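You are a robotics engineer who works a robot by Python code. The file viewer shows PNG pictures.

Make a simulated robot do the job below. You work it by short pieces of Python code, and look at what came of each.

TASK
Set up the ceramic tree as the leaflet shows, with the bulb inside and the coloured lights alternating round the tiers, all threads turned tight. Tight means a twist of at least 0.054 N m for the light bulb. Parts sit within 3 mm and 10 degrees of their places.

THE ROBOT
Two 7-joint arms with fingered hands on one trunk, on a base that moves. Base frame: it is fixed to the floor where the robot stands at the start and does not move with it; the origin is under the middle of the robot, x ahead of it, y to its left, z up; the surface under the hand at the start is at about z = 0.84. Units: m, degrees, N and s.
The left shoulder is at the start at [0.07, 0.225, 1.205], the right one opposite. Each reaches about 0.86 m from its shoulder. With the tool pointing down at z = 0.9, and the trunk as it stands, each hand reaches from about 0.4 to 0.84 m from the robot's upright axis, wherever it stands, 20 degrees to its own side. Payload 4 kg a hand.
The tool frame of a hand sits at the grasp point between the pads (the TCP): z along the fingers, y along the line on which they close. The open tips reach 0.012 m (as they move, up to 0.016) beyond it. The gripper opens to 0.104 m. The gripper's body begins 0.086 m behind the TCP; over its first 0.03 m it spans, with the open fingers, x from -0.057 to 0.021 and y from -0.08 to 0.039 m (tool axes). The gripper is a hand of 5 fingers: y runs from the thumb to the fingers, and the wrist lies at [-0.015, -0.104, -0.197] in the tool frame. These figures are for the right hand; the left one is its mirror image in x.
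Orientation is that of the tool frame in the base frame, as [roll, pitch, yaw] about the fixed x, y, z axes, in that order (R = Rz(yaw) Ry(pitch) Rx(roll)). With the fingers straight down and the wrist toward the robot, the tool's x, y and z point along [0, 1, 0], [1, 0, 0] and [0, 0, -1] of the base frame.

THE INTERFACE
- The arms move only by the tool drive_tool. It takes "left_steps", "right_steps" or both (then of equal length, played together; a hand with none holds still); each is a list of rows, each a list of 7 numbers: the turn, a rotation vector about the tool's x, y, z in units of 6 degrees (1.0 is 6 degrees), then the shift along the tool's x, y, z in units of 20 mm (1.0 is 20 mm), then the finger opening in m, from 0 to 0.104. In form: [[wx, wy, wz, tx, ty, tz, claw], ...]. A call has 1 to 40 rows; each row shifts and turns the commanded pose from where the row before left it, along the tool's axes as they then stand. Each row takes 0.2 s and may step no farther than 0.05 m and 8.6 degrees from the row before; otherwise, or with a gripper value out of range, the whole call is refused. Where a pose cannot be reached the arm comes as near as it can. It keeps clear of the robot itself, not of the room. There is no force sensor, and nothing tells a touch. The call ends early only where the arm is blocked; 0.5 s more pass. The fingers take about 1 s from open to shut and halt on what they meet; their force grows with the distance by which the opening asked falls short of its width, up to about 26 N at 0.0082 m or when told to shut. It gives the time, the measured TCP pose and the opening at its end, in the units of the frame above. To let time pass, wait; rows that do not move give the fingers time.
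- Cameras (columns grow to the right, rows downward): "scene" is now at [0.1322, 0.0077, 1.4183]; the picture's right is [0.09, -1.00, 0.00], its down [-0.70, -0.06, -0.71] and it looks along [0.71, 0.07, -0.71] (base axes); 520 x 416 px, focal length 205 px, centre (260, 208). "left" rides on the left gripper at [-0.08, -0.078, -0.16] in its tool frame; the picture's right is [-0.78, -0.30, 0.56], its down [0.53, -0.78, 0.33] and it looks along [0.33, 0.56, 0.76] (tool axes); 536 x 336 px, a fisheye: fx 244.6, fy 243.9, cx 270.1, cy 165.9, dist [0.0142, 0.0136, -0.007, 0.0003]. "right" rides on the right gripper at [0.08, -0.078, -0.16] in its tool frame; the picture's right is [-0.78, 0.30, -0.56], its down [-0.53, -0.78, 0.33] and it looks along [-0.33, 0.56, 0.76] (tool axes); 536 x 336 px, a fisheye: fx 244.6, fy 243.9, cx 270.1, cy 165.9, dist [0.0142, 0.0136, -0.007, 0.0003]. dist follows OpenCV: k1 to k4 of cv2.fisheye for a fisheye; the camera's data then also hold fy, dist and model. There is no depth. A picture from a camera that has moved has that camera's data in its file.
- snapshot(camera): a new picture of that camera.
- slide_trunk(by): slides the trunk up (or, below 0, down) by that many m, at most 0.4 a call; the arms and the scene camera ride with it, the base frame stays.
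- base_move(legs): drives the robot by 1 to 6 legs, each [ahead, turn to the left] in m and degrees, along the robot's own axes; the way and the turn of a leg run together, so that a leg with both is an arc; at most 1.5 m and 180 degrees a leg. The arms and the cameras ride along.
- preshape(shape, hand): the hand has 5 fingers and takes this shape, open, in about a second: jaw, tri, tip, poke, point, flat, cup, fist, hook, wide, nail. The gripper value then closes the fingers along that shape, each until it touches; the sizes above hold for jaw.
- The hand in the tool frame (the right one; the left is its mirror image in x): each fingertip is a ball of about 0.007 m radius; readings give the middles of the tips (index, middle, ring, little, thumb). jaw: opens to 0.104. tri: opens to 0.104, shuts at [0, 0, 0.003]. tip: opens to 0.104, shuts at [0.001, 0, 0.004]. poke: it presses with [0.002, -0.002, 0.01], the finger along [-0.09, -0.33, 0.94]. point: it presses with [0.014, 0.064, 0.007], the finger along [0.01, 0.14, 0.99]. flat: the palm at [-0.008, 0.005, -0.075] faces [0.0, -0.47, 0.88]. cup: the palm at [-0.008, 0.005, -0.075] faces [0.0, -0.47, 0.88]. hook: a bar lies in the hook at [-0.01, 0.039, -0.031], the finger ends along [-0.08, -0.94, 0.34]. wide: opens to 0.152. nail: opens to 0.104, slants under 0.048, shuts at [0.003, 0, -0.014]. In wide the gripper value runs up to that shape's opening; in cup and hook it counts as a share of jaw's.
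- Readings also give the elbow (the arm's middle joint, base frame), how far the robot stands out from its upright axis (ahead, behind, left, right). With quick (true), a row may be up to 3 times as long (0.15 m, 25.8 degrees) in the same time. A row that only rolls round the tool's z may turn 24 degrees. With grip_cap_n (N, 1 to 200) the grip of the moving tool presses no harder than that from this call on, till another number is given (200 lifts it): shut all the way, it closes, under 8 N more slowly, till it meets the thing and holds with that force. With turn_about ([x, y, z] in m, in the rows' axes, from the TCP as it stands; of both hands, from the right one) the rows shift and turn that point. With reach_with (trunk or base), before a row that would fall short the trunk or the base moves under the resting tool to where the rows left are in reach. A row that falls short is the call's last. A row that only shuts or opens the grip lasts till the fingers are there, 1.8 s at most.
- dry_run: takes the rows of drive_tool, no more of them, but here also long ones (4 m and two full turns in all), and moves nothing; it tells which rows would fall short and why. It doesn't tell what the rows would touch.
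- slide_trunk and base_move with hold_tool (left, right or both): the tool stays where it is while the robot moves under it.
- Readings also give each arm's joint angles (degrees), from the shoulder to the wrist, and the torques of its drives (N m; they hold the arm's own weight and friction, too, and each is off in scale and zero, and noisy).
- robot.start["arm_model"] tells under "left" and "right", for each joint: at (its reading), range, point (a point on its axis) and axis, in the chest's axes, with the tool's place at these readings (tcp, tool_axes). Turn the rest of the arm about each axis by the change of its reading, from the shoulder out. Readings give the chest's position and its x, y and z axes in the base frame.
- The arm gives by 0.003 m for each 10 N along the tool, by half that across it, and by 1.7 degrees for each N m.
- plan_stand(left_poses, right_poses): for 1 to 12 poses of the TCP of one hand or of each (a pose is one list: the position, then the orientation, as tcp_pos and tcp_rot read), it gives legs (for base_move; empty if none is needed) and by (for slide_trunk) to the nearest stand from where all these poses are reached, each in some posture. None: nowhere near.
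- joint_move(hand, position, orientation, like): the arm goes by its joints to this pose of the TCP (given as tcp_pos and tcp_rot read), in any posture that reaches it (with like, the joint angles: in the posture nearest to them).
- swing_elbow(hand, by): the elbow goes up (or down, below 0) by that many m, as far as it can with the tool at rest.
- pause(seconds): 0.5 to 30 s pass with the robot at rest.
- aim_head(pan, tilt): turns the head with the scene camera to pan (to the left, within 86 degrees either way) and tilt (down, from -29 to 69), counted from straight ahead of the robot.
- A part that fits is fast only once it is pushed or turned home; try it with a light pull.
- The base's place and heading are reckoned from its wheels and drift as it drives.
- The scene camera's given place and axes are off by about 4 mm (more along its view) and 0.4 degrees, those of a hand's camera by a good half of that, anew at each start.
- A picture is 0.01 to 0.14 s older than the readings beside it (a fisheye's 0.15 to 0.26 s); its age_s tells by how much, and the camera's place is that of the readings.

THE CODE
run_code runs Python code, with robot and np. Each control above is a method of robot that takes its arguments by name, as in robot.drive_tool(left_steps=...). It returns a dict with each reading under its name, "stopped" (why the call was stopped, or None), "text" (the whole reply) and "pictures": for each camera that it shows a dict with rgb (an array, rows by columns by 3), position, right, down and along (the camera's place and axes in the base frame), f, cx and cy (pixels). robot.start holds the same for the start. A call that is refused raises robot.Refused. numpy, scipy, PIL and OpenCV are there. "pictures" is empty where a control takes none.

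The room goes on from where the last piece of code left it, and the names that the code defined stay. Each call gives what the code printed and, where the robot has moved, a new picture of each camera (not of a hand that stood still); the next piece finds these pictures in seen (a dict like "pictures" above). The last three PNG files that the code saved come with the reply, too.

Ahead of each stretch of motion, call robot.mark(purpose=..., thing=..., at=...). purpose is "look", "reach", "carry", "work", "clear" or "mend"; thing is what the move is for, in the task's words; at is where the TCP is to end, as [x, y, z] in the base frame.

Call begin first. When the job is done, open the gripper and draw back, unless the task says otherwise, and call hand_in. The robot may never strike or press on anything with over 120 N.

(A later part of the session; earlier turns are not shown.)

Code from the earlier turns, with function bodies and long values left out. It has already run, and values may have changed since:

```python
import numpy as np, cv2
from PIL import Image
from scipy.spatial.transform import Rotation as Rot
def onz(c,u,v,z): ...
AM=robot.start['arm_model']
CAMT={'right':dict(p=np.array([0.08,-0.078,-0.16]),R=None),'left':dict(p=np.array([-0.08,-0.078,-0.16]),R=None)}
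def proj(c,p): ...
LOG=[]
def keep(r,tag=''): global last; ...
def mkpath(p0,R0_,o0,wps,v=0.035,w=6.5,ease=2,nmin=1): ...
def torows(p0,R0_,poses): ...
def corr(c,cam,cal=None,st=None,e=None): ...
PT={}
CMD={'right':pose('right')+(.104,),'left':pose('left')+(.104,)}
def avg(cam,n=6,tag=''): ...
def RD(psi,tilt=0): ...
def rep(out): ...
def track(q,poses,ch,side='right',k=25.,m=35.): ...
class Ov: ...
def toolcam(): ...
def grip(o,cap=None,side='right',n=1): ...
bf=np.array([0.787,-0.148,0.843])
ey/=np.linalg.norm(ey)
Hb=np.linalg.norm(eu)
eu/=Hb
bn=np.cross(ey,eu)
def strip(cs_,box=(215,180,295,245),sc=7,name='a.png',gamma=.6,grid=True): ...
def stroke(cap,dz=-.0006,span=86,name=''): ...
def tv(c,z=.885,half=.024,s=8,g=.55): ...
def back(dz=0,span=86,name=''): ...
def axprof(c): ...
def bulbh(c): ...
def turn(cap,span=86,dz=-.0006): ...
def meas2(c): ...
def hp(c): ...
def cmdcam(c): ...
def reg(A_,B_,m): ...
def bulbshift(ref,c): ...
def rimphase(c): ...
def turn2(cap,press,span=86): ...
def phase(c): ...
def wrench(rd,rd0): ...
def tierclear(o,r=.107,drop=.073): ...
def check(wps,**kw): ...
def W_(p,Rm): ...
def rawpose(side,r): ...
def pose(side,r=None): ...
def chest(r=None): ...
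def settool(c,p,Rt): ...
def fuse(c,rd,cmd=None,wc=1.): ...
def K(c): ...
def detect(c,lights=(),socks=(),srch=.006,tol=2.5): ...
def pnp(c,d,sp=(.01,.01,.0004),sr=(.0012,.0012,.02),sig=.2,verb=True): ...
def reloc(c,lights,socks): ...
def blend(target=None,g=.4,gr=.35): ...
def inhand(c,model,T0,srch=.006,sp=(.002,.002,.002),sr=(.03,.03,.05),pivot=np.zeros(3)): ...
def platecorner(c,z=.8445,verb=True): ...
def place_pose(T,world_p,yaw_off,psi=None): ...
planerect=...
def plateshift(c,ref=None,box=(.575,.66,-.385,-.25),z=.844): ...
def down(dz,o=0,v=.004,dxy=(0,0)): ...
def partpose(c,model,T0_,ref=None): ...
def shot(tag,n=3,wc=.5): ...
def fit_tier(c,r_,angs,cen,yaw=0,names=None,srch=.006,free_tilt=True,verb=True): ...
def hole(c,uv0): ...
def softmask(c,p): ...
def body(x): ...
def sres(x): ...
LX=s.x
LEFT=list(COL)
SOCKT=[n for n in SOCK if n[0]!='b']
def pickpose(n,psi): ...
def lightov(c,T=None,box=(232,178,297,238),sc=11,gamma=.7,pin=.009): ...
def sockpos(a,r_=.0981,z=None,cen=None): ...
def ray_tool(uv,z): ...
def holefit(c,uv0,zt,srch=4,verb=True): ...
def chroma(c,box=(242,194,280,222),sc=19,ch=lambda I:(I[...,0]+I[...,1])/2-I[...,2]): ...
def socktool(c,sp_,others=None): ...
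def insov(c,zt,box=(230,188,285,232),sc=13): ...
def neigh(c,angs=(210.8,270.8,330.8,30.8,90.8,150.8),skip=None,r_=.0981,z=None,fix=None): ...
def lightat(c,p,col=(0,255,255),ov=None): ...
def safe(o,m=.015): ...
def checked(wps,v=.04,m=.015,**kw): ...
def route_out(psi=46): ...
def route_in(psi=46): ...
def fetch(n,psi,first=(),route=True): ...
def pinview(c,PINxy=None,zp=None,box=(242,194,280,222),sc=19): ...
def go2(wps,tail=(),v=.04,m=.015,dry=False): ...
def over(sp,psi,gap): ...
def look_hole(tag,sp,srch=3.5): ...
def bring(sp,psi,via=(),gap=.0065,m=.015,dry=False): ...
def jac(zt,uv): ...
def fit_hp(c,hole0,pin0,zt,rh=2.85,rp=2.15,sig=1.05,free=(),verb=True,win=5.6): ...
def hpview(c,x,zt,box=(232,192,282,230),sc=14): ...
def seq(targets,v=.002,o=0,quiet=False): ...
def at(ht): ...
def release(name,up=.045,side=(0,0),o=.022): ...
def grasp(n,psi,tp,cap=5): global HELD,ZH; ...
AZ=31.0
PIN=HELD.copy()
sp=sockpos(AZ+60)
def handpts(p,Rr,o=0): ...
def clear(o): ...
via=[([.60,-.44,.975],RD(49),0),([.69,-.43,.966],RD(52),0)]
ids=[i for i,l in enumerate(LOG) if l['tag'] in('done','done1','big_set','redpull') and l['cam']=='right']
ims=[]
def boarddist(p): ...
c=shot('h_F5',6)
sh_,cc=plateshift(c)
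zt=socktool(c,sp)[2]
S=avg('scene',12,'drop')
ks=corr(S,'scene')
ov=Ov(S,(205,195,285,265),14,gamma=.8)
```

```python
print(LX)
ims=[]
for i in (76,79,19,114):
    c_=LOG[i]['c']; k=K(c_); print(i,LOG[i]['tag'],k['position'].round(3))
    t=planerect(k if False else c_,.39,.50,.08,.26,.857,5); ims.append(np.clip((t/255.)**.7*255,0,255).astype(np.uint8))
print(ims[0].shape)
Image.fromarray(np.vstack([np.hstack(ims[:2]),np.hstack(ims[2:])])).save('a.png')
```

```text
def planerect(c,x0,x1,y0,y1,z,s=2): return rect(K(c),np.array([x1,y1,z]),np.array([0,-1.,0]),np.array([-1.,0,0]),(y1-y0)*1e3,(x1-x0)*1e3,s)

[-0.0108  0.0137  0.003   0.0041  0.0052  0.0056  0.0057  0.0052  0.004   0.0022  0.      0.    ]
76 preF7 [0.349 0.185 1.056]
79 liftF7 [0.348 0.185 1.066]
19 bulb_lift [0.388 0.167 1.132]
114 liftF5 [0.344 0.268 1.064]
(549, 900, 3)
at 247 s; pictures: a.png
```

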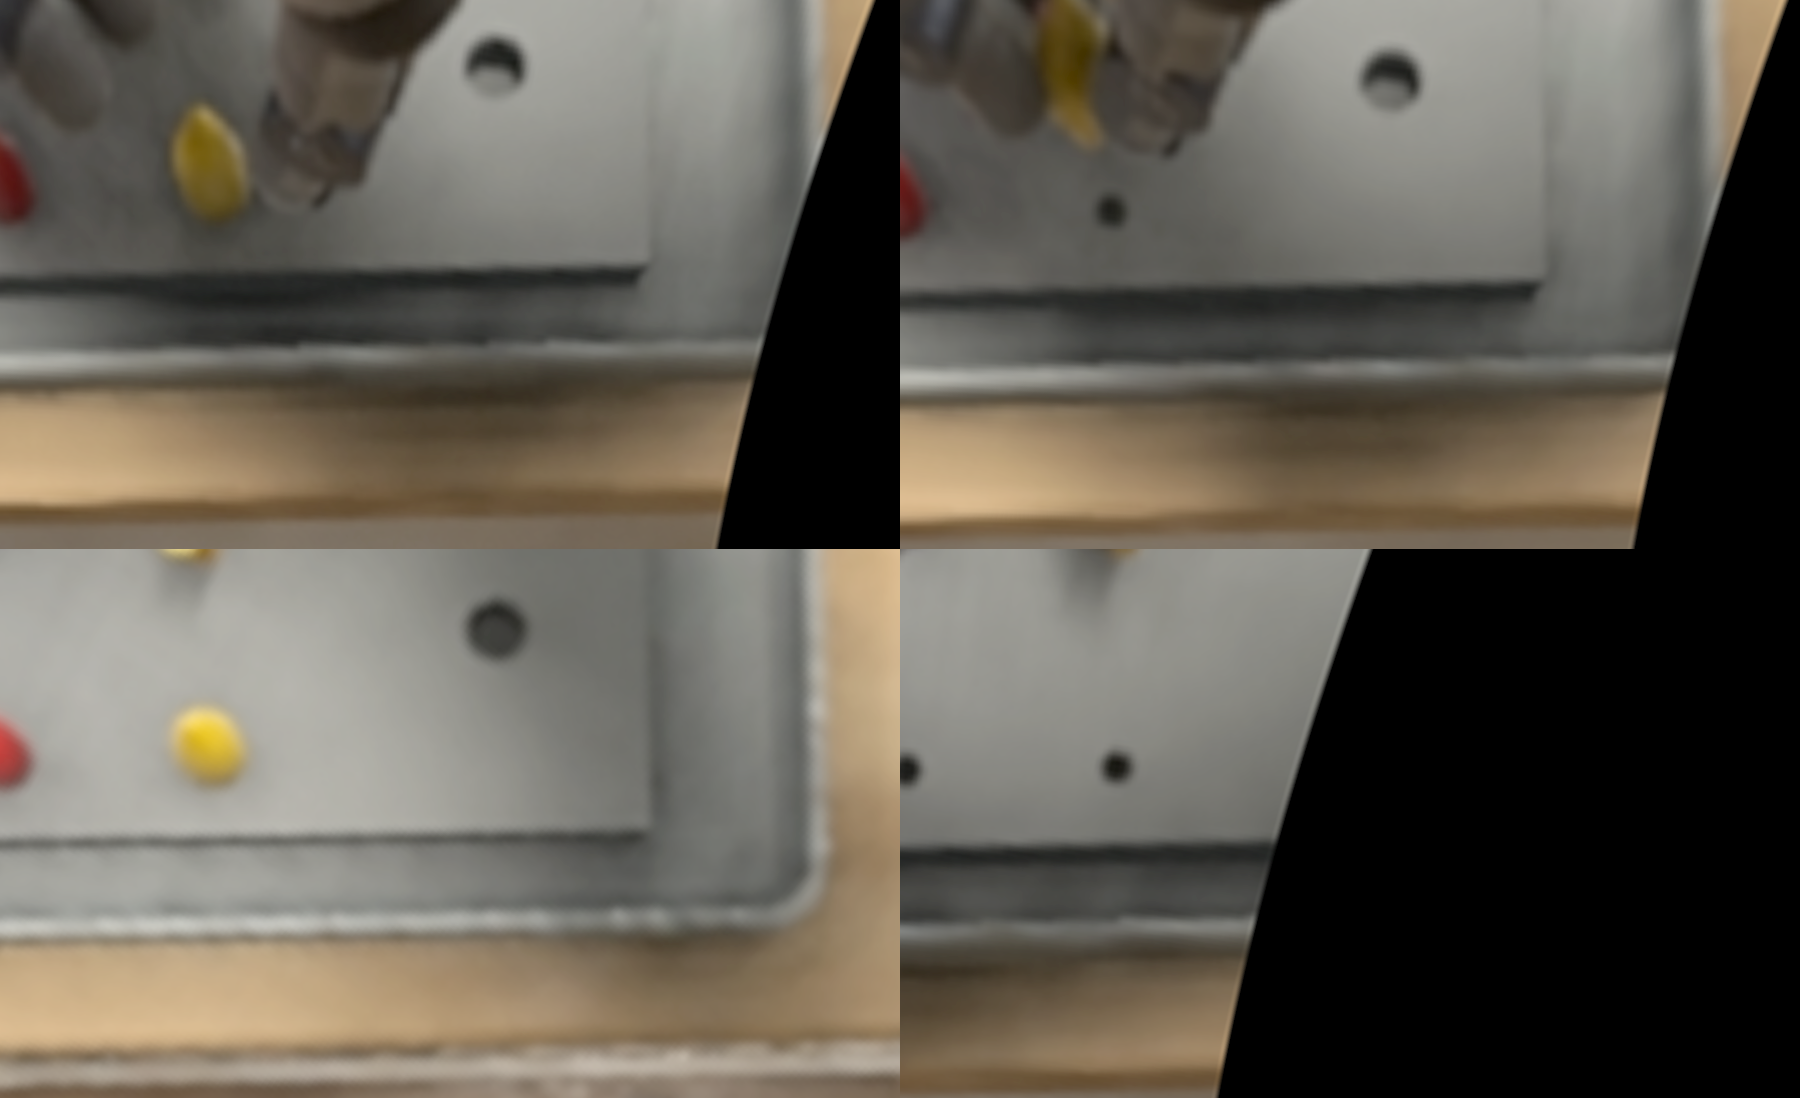

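```python
c=LOG[115]['c']; print(neigh(c,angs=[AZ+60*i for i in range(6)],fix=plateshift(c)[0]))
robot.mark(purpose='mend',thing='red light',at=[.438,.165,.895])
p=CMD['right'][0]
checked([(p+[-.002,-.004,.024],RD(52),.005),([.69,-.43,.968],RD(52),.02),([.60,-.44,.975],RD(49),.03)]+[(a,b,.04) for a,b,_ in route_out()]+[([.46,.11,.945],RD(58),.045),([.438,.165,.895],RD(62),.045)],m=.006)
c=shot('fallen',8); S=avg('scene',4,'fallen'); tp=pnp(c,detect(c,LEFT,SOCKT),sp=(.01,.01,.0005)); settool(c,*tp)
t=planerect(c,.405,.475,.11,.21,.855,12); Image.fromarray(np.clip((t/255.)**.7*255,0,255).astype(np.uint8)).save('a.png')
```

```text
{}
23 rows every row is in reach | elb 113 fore 93 wr 62 cam 32 hand 10 | err 0 7:101 29:126 -139:-71 75:137 20:47 -54:35 30:97 step 14
t 251.8 stopped None pos [0.4379 0.1662 0.896 ] err mm [-0.1  1.2  1. ] deg [0.3 0.1 0.1] open 0.0438 q [78.3, 33.4, -115.7, 107.8, 26.5, -53.5, 87.2]
pnp n 10 d mm [ 0.6 -0.8 -0.7] deg [-0.07 -0.01 -0.13] rms px 0.12
at 252 s; pictures: scene, right, a.png
```

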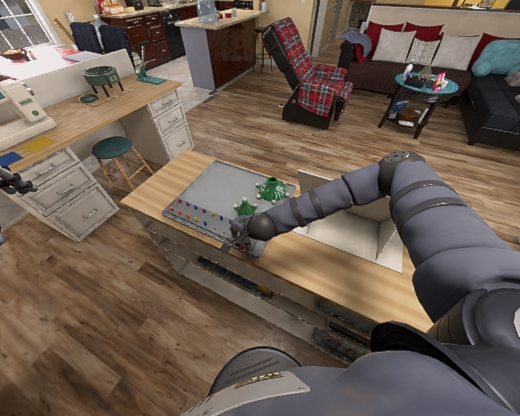

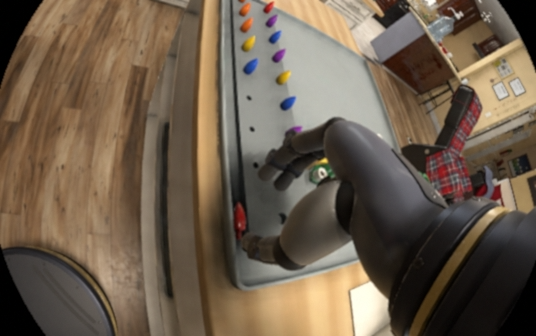

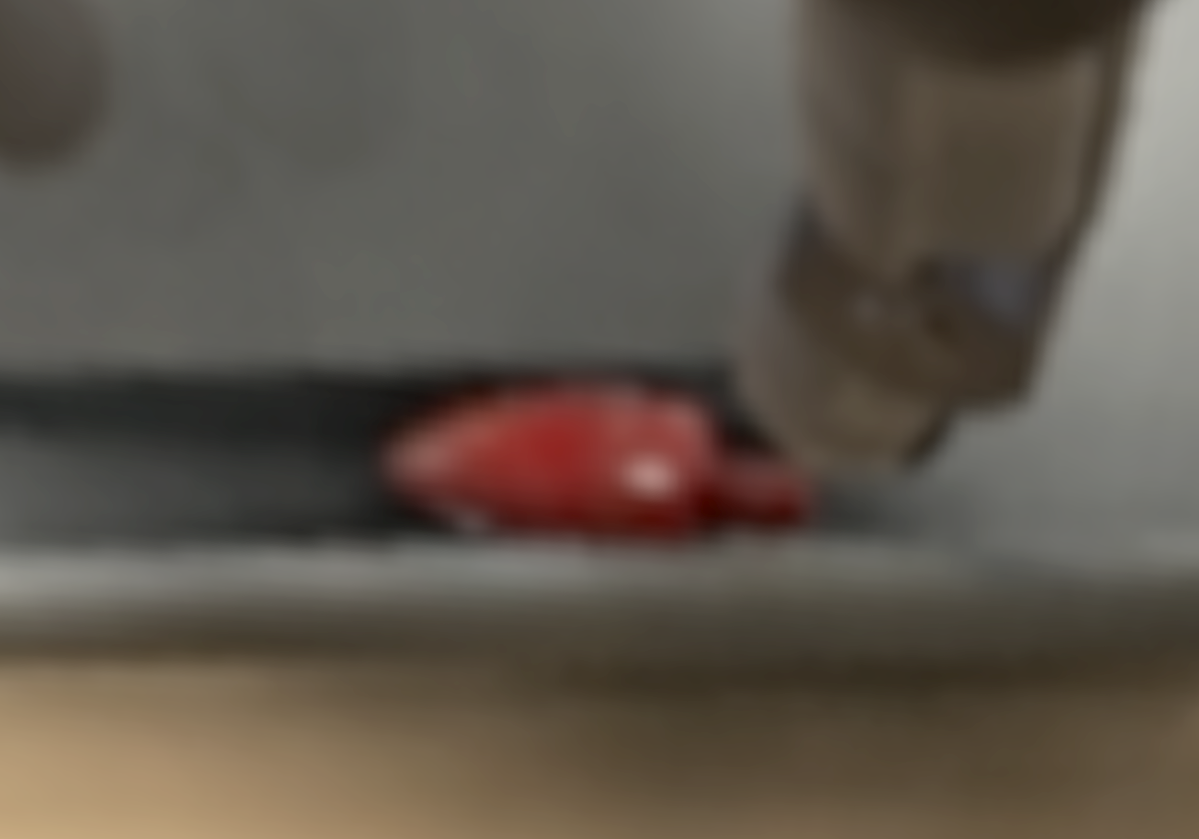

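```python
print(AM['right']['range'])
def RL(psi,lean): return RD(psi)@Rot.from_euler('y',-lean,degrees=True).as_matrix()   # lean>0: the wrist leans to the tool's +x (camera) side
print(RL(0,45)[:,2],RL(0,45)@CAMT['right']['p'])
def trial(wps,q0=None,start=None):
    p0,Rr,o0=start or CMD['right']; poses=mkpath(p0,Rr,o0,[(np.array(a,float),b,0) for a,b in wps],.04)
    o=track(q0 or last['right_joint angles'],poses,chest(),k=0); print('   ',rep(o),'rerr %.1f'%max(x['rerr'] for x in o),o[-1]['q'].round(),'wrist',o[-1]['pts'][5].round(3),'cam',(o[-1]['p']+o[-1]['R']@CAMT['right']['p']).round(3)); return o
for psi in (90,110,135,150): print('down',psi); trial([([.437,.16,.858],RD(psi))])
for psi in (0,20,45,60,90):
    for lean in (45,60): print('pick',psi,lean); trial([([.465,.16,.866],RL(psi,lean))])
for psi in (0,30,60,90):
    print('place',psi); trial([([.458,.217,.87],RL(psi,-32))])
```

```text
[[-66.0, 170.0], [-23.0, 147.0], [-147.0, 147.0], [2.0, 144.0], [-164.0, 164.0], [-115.0, 115.0], [-172.0, 172.0]]
[-0.     -0.7071 -0.7071] [-0.0783  0.1707  0.0555]
down 90
    elb 80 fore 81 wr 123 cam 246 hand 177 | err 0 78:82 33:34 -127:-116 99:108 26:29 -52:-25 66:86 step 6 rerr 0.0 [  82.   33. -127.   99.   29.  -25.   66.] wrist [0.452 0.055 1.055] cam [0.356 0.082 1.018]
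down 110
    elb 81 fore 73 wr 90 cam 216 hand 173 | err 0 78:92 24:34 -143:-116 93:108 26:38 -52:-2 53:86 step 7 rerr 0.0 [  92.   24. -143.   93.   38.   -2.   53.] wrist [0.487 0.067 1.055] cam [0.387 0.059 1.018]
down 135
    elb 81 fore 75 wr 85 cam 172 hand 170 | err 123 78:98 10:35 -144:-116 94:108 27:41 -52:1 46:86 step 8 rerr 2.8 [  98.   10. -144.   99.   41.    1.   46.] wrist [0.398 0.109 1.083] cam [0.435 0.047 1.018]
down 150
    elb 61 fore 38 wr 59 cam 146 hand 168 | err 0 71:93 27:35 -140:-105 75:108 27:121 -52:-6 -81:86 step 62 rerr 0.0 [  71.   30. -105.   75.  121.  -48.  -81.] wrist [0.535 0.121 1.055] cam [0.464 0.05  1.018]
pick 0 45
    elb 80 fore 97 wr 162 cam 274 hand 179 | err 0 67:78 -11:32 -116:-113 39:108 27:59 -107:-56 88:95 step 10 rerr 0.0 [  67.  -11. -115.   39.   59. -107.   88.] wrist [0.361 0.289 1.016] cam [0.387 0.331 0.922]
pick 0 60
    elb 81 fore 97 wr 163 cam 274 hand 179 | err 24 53:79 -22:32 -119:-67 15:107 -2:60 -113:-56 62:89 step 37 rerr 0.3 [  53.  -22.  -67.   15.   -2. -113.   62.] wrist [0.356 0.302 0.99 ] cam [0.387 0.339 0.875]
pick 20 45
    elb 80 fore 97 wr 163 cam 274 hand 179 | err 0 70:78 -5:32 -118:-116 60:108 27:51 -103:-56 87:91 step 7 rerr 0.0 [  70.   -5. -118.   60.   51. -103.   87.] wrist [0.323 0.245 1.016] cam [0.333 0.294 0.922]
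pick 20 60
    elb 81 fore 97 wr 163 cam 274 hand 180 | err 0 64:79 -16:32 -125:-116 38:108 27:52 -106:-56 72:88 step 10 rerr 0.0 [  64.  -16. -125.   38.   52. -106.   72.] wrist [0.311 0.278 0.978] cam [0.33  0.302 0.875]
pick 45 45
    elb 81 fore 97 wr 163 cam 275 hand 180 | err 0 73:79 2:32 -124:-116 81:108 27:37 -97:-56 83:88 step 7 rerr 0.0 [  73.    2. -124.   81.   37.  -97.   83.] wrist [0.3   0.177 1.016] cam [0.289 0.225 0.922]
pick 45 60
    elb 81 fore 97 wr 163 cam 275 hand 180 | err 0 70:79 -7:32 -129:-116 68:108 27:39 -103:-56 75:87 step 7 rerr 0.0 [  70.   -7. -129.   68.   39. -103.   75.] wrist [0.276 0.202 0.978] cam [0.283 0.231 0.875]
pick 60 45
    elb 81 fore 97 wr 163 cam 275 hand 180 | err 0 75:79 7:32 -127:-116 91:108 26:27 -91:-55 79:87 step 6 rerr 0.0 [  75.    7. -127.   91.   27.  -91.   79.] wrist [0.301 0.134 1.016] cam [0.278 0.178 0.922]
pick 60 60
    elb 81 fore 97 wr 163 cam 275 hand 180 | err 0 72:79 -2:32 -132:-116 81:108 26:28 -100:-55 74:87 step 6 rerr 0.0 [  72.   -2. -132.   81.   28. -100.   74.] wrist [0.271 0.151 0.978] cam [0.271 0.182 0.875]
pick 90 45
    elb 80 fore 97 wr 162 cam 273 hand 179 | err 0 78:79 18:33 -134:-116 104:108 4:26 -74:-54 70:87 step 3 rerr 0.0 [  78.   18. -134.  104.    4.  -74.   70.] wrist [0.336 0.055 1.016] cam [0.294 0.082 0.922]
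pick 90 60
    elb 80 fore 97 wr 162 cam 274 hand 179 | err 0 75:79 9:33 -139:-116 99:108 1:26 -89:-55 69:87 step 4 rerr 0.0 [  75.    9. -139.   99.    1.  -89.   69.] wrist [0.302 0.055 0.978] cam [0.286 0.082 0.875]
place 0
    elb 46 fore 66 wr 160 cam 250 hand 178 | err 0 54:78 26:34 -115:-95 97:108 5:26 -78:-54 89:146 step 6 rerr 0.0 [ 54.  26. -95.  97.   5. -78. 146.] wrist [0.354 0.1   1.029] cam [0.38  0.201 1.049]
place 30
    elb 42 fore 62 wr 151 cam 217 hand 174 | err 0 57:78 34:36 -115:-98 97:107 8:26 -53:-46 88:124 step 6 rerr 0.0 [ 57.  36. -98.  97.   8. -46. 124.] wrist [0.426 0.063 1.029] cam [0.398 0.164 1.049]
place 60
    elb 60 fore 50 wr 83 cam 178 hand 153 | err 0 72:78 34:37 -115:-112 86:107 27:39 -52:-10 87:88 step 9 rerr 0.0 [  72.   35. -114.   86.   39.  -10.   87.] wrist [0.507 0.068 1.029] cam [0.432 0.141 1.049]
place 90
    elb 48 fore 22 wr 37 cam 141 hand 150 | err 0 62:89 28:35 -135:-93 64:107 27:127 -51:-7 -31:86 step 58 rerr 0.0 [ 62.  30. -93.  64. 127. -38. -31.] wrist [0.575 0.112 1.029] cam [0.474 0.139 1.049]
at 252 s; pictures: none, as the robot has not moved
```

```python
CF=c; robot.mark(purpose='mend',thing='red light',at=[.4363,.160,.858])
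blend(tp,.6,.4)
checked([([.4365,.160,.890],RD(90.9),.06)])
r=keep(robot.preshape(shape='tip',hand='right')); CMD['right']=CMD['right'][:2]+(.104,); print(r['right_opening'],r['right_fingertips'])
p,Rr,_=CMD['right']; poses=[(p+[0,0,-.016*s],Rr,.048) for s in(.15,.45,.8,1,1)]
r=keep(robot.drive_tool(right_steps=torows(p,Rr,poses))); CMD['right']=poses[-1]; print(r['time'],r['right_opening'],r['right_fingertips'],pose('right')[0])
c=shot('gut1',8); tp=pnp(c,detect(c,LEFT,SOCKT),sp=(.01,.01,.0005)); settool(c,*tp); print(tp[0])
t=planerect(c,.405,.475,.11,.21,.855,12); Image.fromarray(np.clip((t/255.)**.7*255,0,255).astype(np.uint8)).save('a.png')
```

```text
7 rows every row is in reach | elb 81 fore 92 wr 116 cam 238 hand 165 | err 0 79:87 34:35 -127:-116 103:108 27:34 -52:-25 62:86 step 6
t 254.1 stopped None pos [0.4349 0.1617 0.8897] err mm [-1.6  1.7 -0.3] deg [-0.1 -0.2  0.2] open 0.0591 q [86.9, 33.8, -127.3, 103.3, 34.3, -25.6, 62.4]
0.1035 [[0.0006, 0.0577, 0.0033], [-0.0097, -0.0035, -0.0432], [-0.0254, -0.0067, -0.0555], [-0.0362, -0.0078, -0.0622], [-0.0001, -0.0588, 0.0022]]
256.5 0.0459 [[0.0001, 0.0293, 0.0039], [-0.009, -0.0043, -0.0483], [-0.0249, -0.0075, -0.0565], [-0.037, -0.0076, -0.0625], [-0.0004, -0.0308, 0.0035]] [0.4351 0.1627 0.8725]
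pnp n 5 d mm [ 0.3 -0.8  0. ] deg [ 0.  -0.  -0.3] rms px 0.04
[0.4364 0.1615 0.8728]
at 257 s; pictures: scene, right, a.png
```

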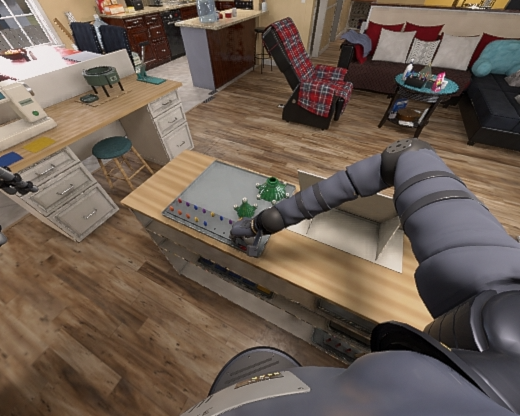

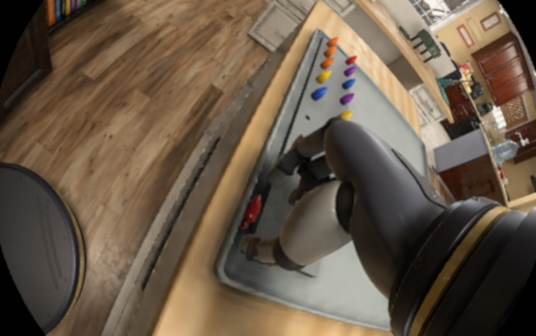

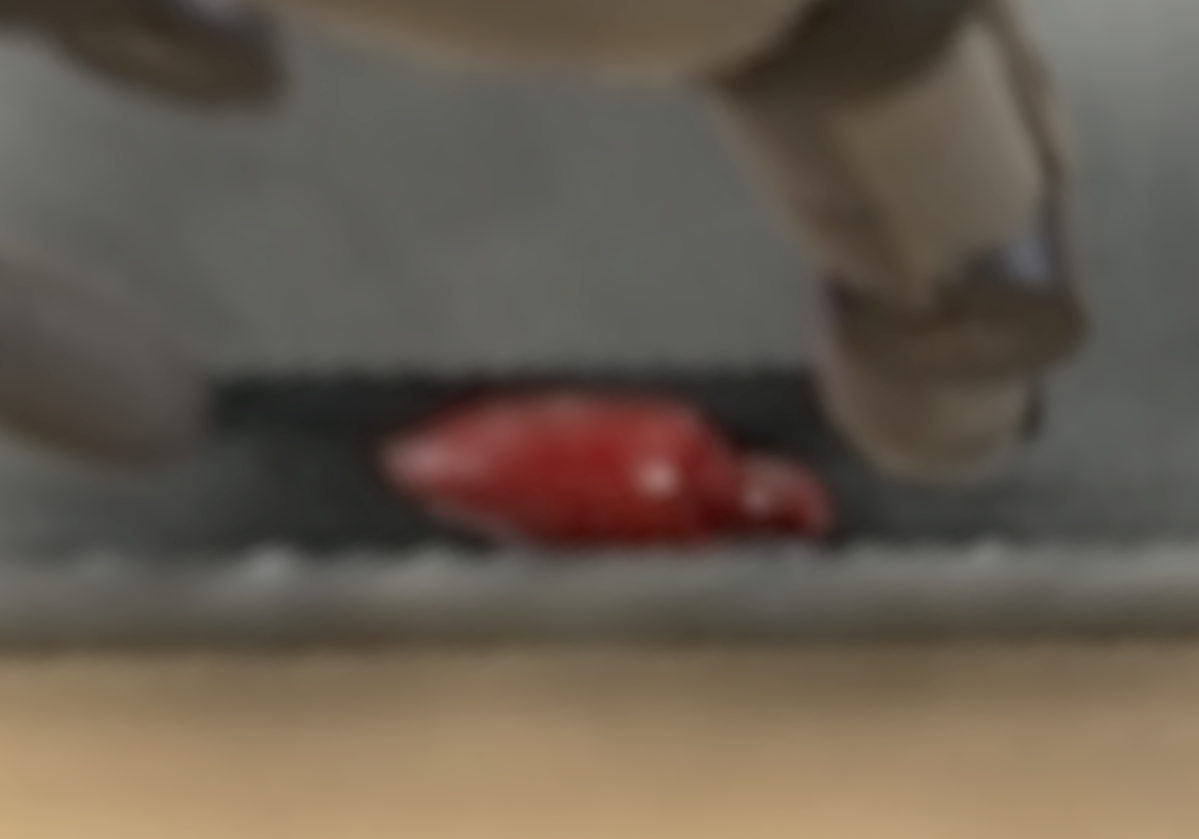

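```python
rd0=dict(last); G1=c
seq([CMD['right'][0]+[.0004,-.0005,-.0135]],v=.004,o=.046); print(wrench(last,rd0)[0],last['right_fingertips'][0],last['right_fingertips'][4])
c=shot('gut2',8); tp=pnp(c,detect(c,LEFT,SOCKT),sp=(.01,.01,.0005)); settool(c,*tp); print(tp[0])
t=planerect(c,.405,.475,.11,.21,.855,12); Image.fromarray(np.clip((t/255.)**.7*255,0,255).astype(np.uint8)).save('a.png')
```

```text
t 257.7  pos [0.4363 0.1616 0.8602] err [-0.6  2.1 -0.3]
[ 0.4  2.6 -2.6] [-0.0006, 0.03, 0.004] [-0.0004, -0.0308, 0.0035]
pnp n 5 d mm [1.  0.4 0.2] deg [ 0.02 -0.01 -0.24] rms px 0.08
[0.4376 0.1624 0.8599]
at 258 s; pictures: scene, right, a.png
```

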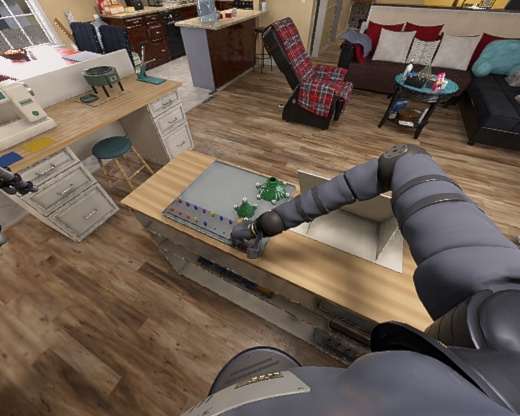

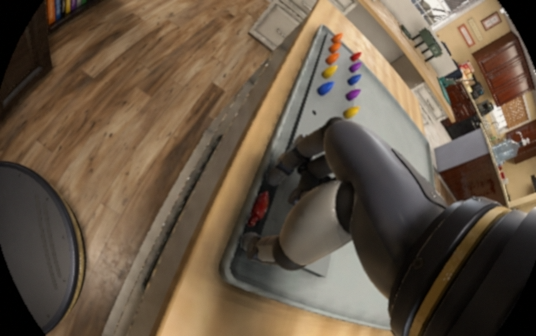

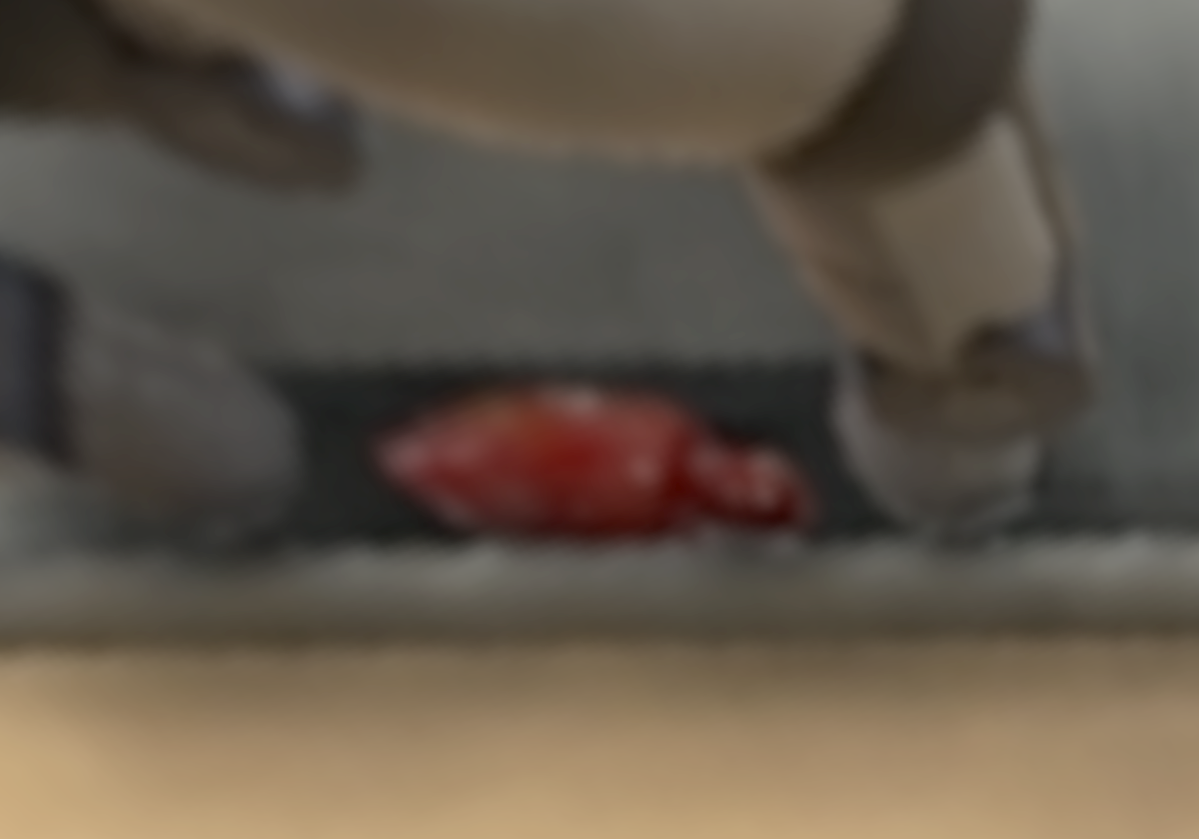

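```python
p,Rr,_=CMD['right']
poses=mkpath(p,Rr,0,[(p+[0,0,.013],Rr,0),(p+[.012,-.003,.014],RD(105),0),(p+[.025,-.007,.012],RD(120),0),(p+[.025,-.007,.008],RD(120),0)],.008)
print(len(poses),robot.dry_run(right_steps=torows(p,Rr,poses))['text'][:200])
poses=[(p+[-.0008,-.0015,.0003],Rr,.043)]
r=keep(robot.drive_tool(right_steps=torows(p,Rr,poses),grip_cap_n=4)); CMD['right']=poses[-1]
grip(0,cap=4)
c=shot('gut3',8); tp=pnp(c,detect(c,LEFT,SOCKT),sp=(.01,.01,.0005)); settool(c,*tp); print(tp[0])
t=planerect(c,.405,.475,.11,.21,.855,12); Image.fromarray(np.clip((t/255.)**.7*255,0,255).astype(np.uint8)).save('a.png')
```

```text
9 every row is in reach
right fingertips at the last pose, as now bent (base frame): [[0.446, 0.181, 0.864], [0.471, 0.156, 0.915], [0.487, 0.161, 0.924], [0.498, 0.166, 0.93], [0.477, 0.128, 0.865]]
t 259.4 open 0.0292 tips [[-0.5, 19.9, 2.9], [-8.6, -3.5, -50.0], [-0.3, -20.0, 3.6]] 
pnp n 6 d mm [-0.8 -1.6 -0.1] deg [-0.01  0.   -0.27] rms px 0.07
[0.4352 0.158  0.8602]
at 259 s; pictures: scene, right, a.png
```

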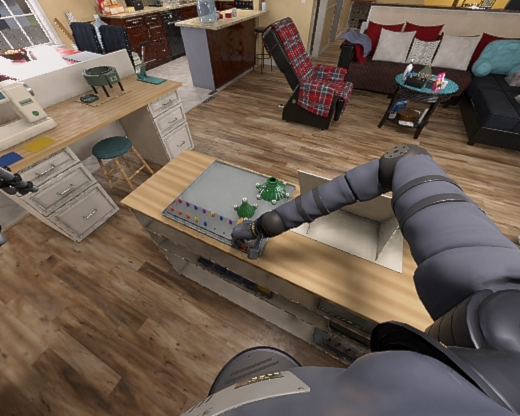

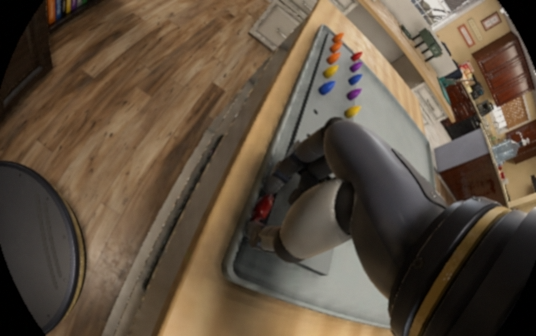

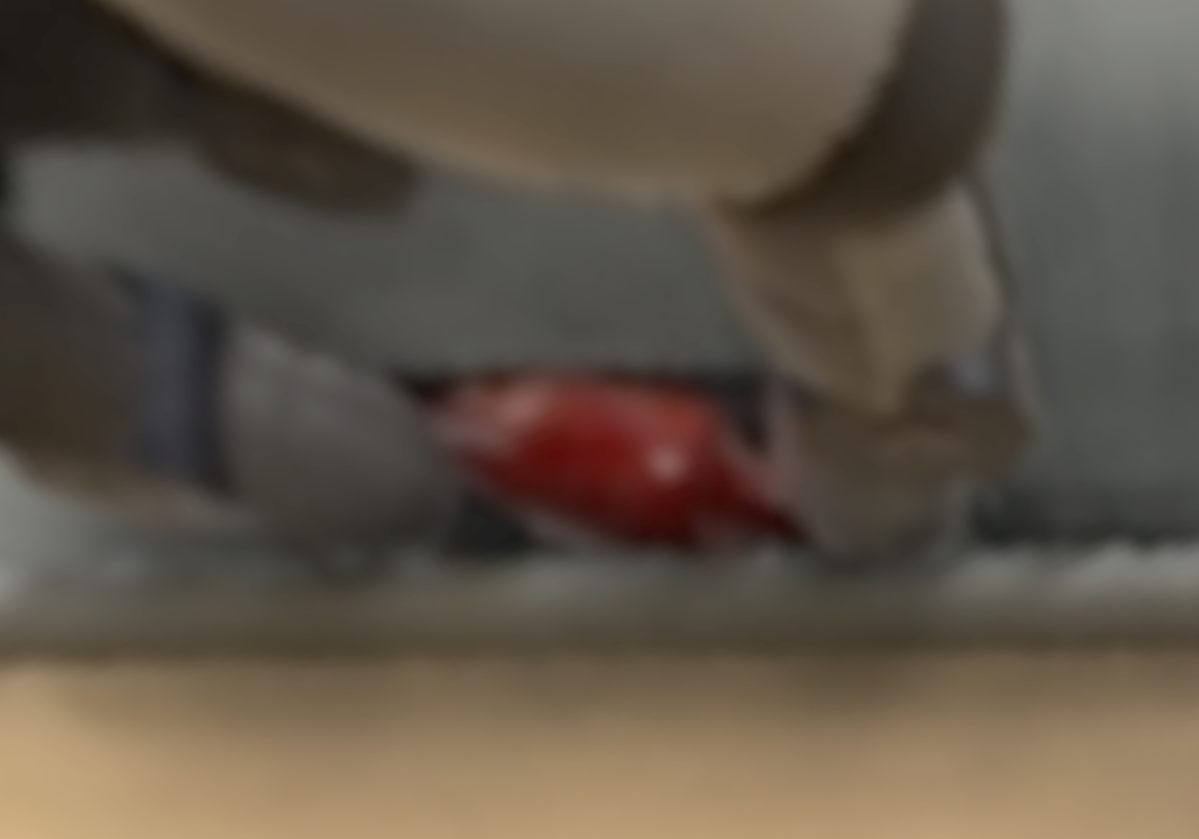

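```python
S=avg('scene',10,'gut3'); G3=c
a=Ov(LOG[[i for i,l in enumerate(LOG) if l['tag']=='gut2'][0]]['c'],(235,175,290,245),10,gamma=.55).im
ov=Ov(c,(235,175,290,245),10,gamma=.55); tc=toolcam()
for f in (0,4):
    t=np.array(last['right_fingertips'][f]); uv=ov.px(proj(tc,t)); rr=.007/np.linalg.norm(t-tc['position'])*tc['f']*10; cv2.circle(ov.im,tuple(int(x) for x in np.ravel(uv)),int(rr),(0,255,0),1)
Image.fromarray(np.hstack([a,ov.im,cv2.resize(Ov(S,(228,225,268,265),14,gamma=.7).im,(700,700))])).save('a.png')
print(last['right_opening'],last['right_fingertips'],wrench(last,rd0))
```

```text
0.0292 [[-0.0005, 0.0199, 0.0029], [-0.0086, -0.0035, -0.05], [-0.0246, -0.0063, -0.0582], [-0.0363, -0.0084, -0.064], [-0.0003, -0.02, 0.0036]] (array([ 0.3, -0.9,  1.1]), array([ 0.025,  0.031, -0.006]))
at 259 s; pictures: a.png
```

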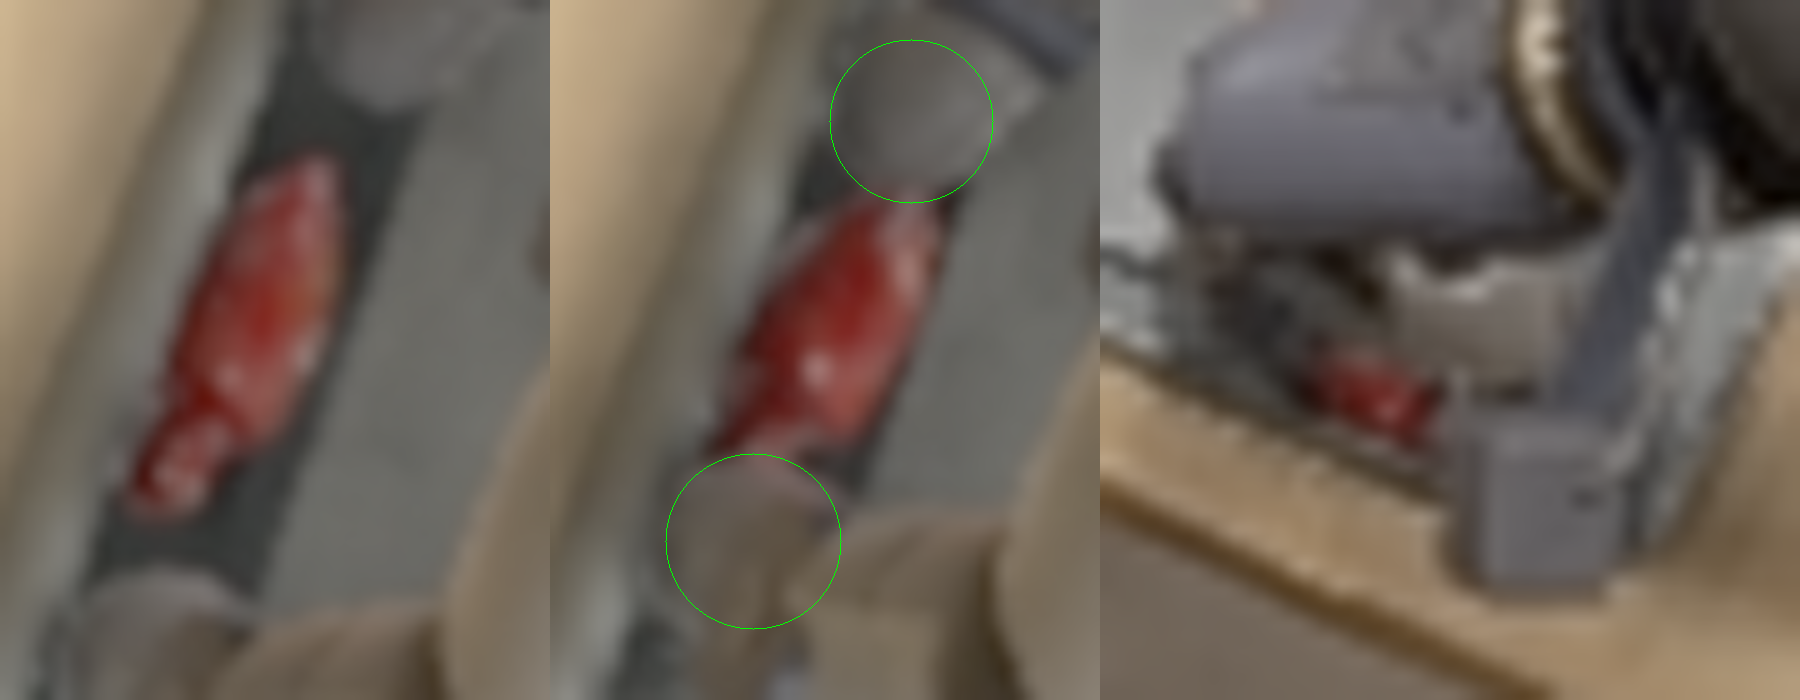

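```python
p,Rr,_=CMD['right']; robot.mark(purpose='mend',thing='red light',at=[.461,.153,.868])
poses=[(p+d,RD(a),0) for d,a in(([0,0,.005],90.9),([0,0,.012],90.9),([.008,-.001,.014],96),([.017,-.003,.013],102.5),([.023,-.004,.011],109),([.025,-.004,.009],115),([.025,-.004,.008],119))]
r=keep(robot.drive_tool(right_steps=torows(p,Rr,poses))); CMD['right']=poses[-1]; print(r['time'],r['stopped'],r['right_opening'],r['right_fingertips'],pose('right')[0],r['right_joint angles'])
c=shot('gut4',8); tp=pnp(c,detect(c,LEFT,SOCKT),sp=(.01,.01,.0005)); settool(c,*tp); print(tp[0])
t=planerect(c,.42,.50,.11,.21,.863,11); Image.fromarray(np.clip((t/255.)**.7*255,0,255).astype(np.uint8)).save('a.png')
```

```text
261.5 None 0.0 [[0.0035, 0.0052, 0.005], [-0.0079, -0.004, -0.0504], [-0.0246, -0.0063, -0.0582], [-0.0363, -0.0084, -0.064], [-0.0003, -0.0062, 0.0032]] [0.4604 0.1543 0.8687] [94.5, 23.3, -146.9, 87.3, 11.3, 11.2, 74.5]
pnp n 2 d mm [-0.2  0.3 -0. ] deg [-0.    0.   -0.16] rms px 0.02
[0.4608 0.1554 0.868 ]
at 261 s; pictures: scene, right, a.png
```

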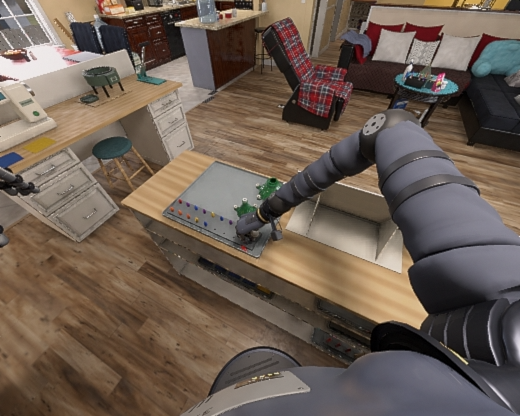

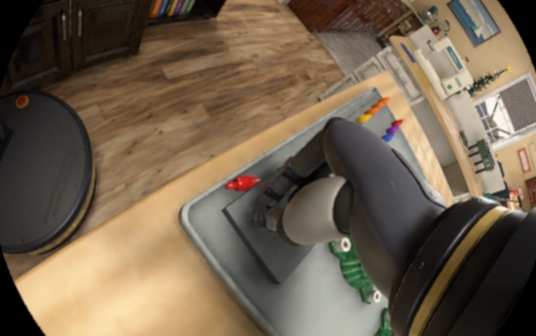

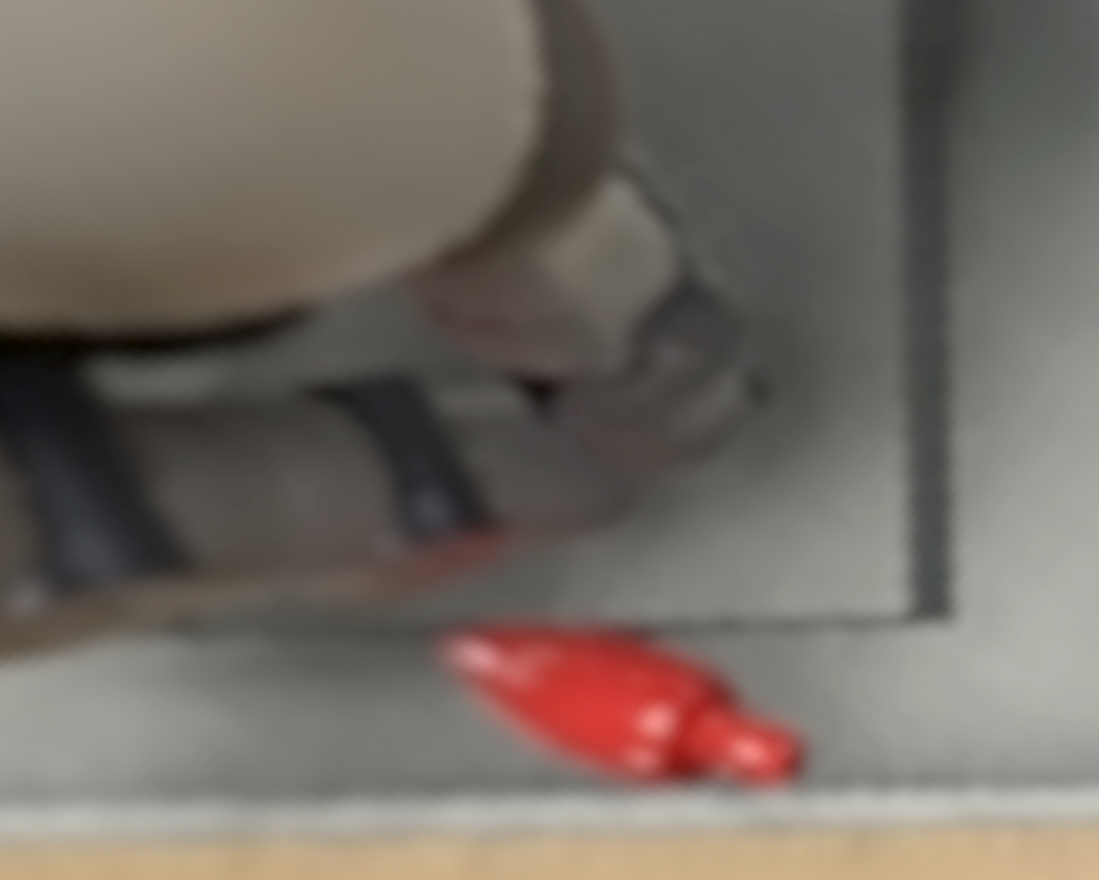

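```python
G4=c
rows=[]
for ids in ((77,78,79,80),(95,96,97,98),(112,113,114,115)):
    rows.append(np.hstack([Ov(LOG[i]['c'],(238,185,288,225),8,gamma=.6).im for i in ids]))
Image.fromarray(np.vstack(rows)).save('a.png')
t=planerect(G4,.415,.56,.08,.20,.854,7); Image.fromarray(np.clip((t/255.)**.8*255,0,255).astype(np.uint8)).save('b.png'); print(K(G4)['position'])
```

```text
[0.431  0.0456 1.0285]
at 261 s; pictures: a.png, b.png
```

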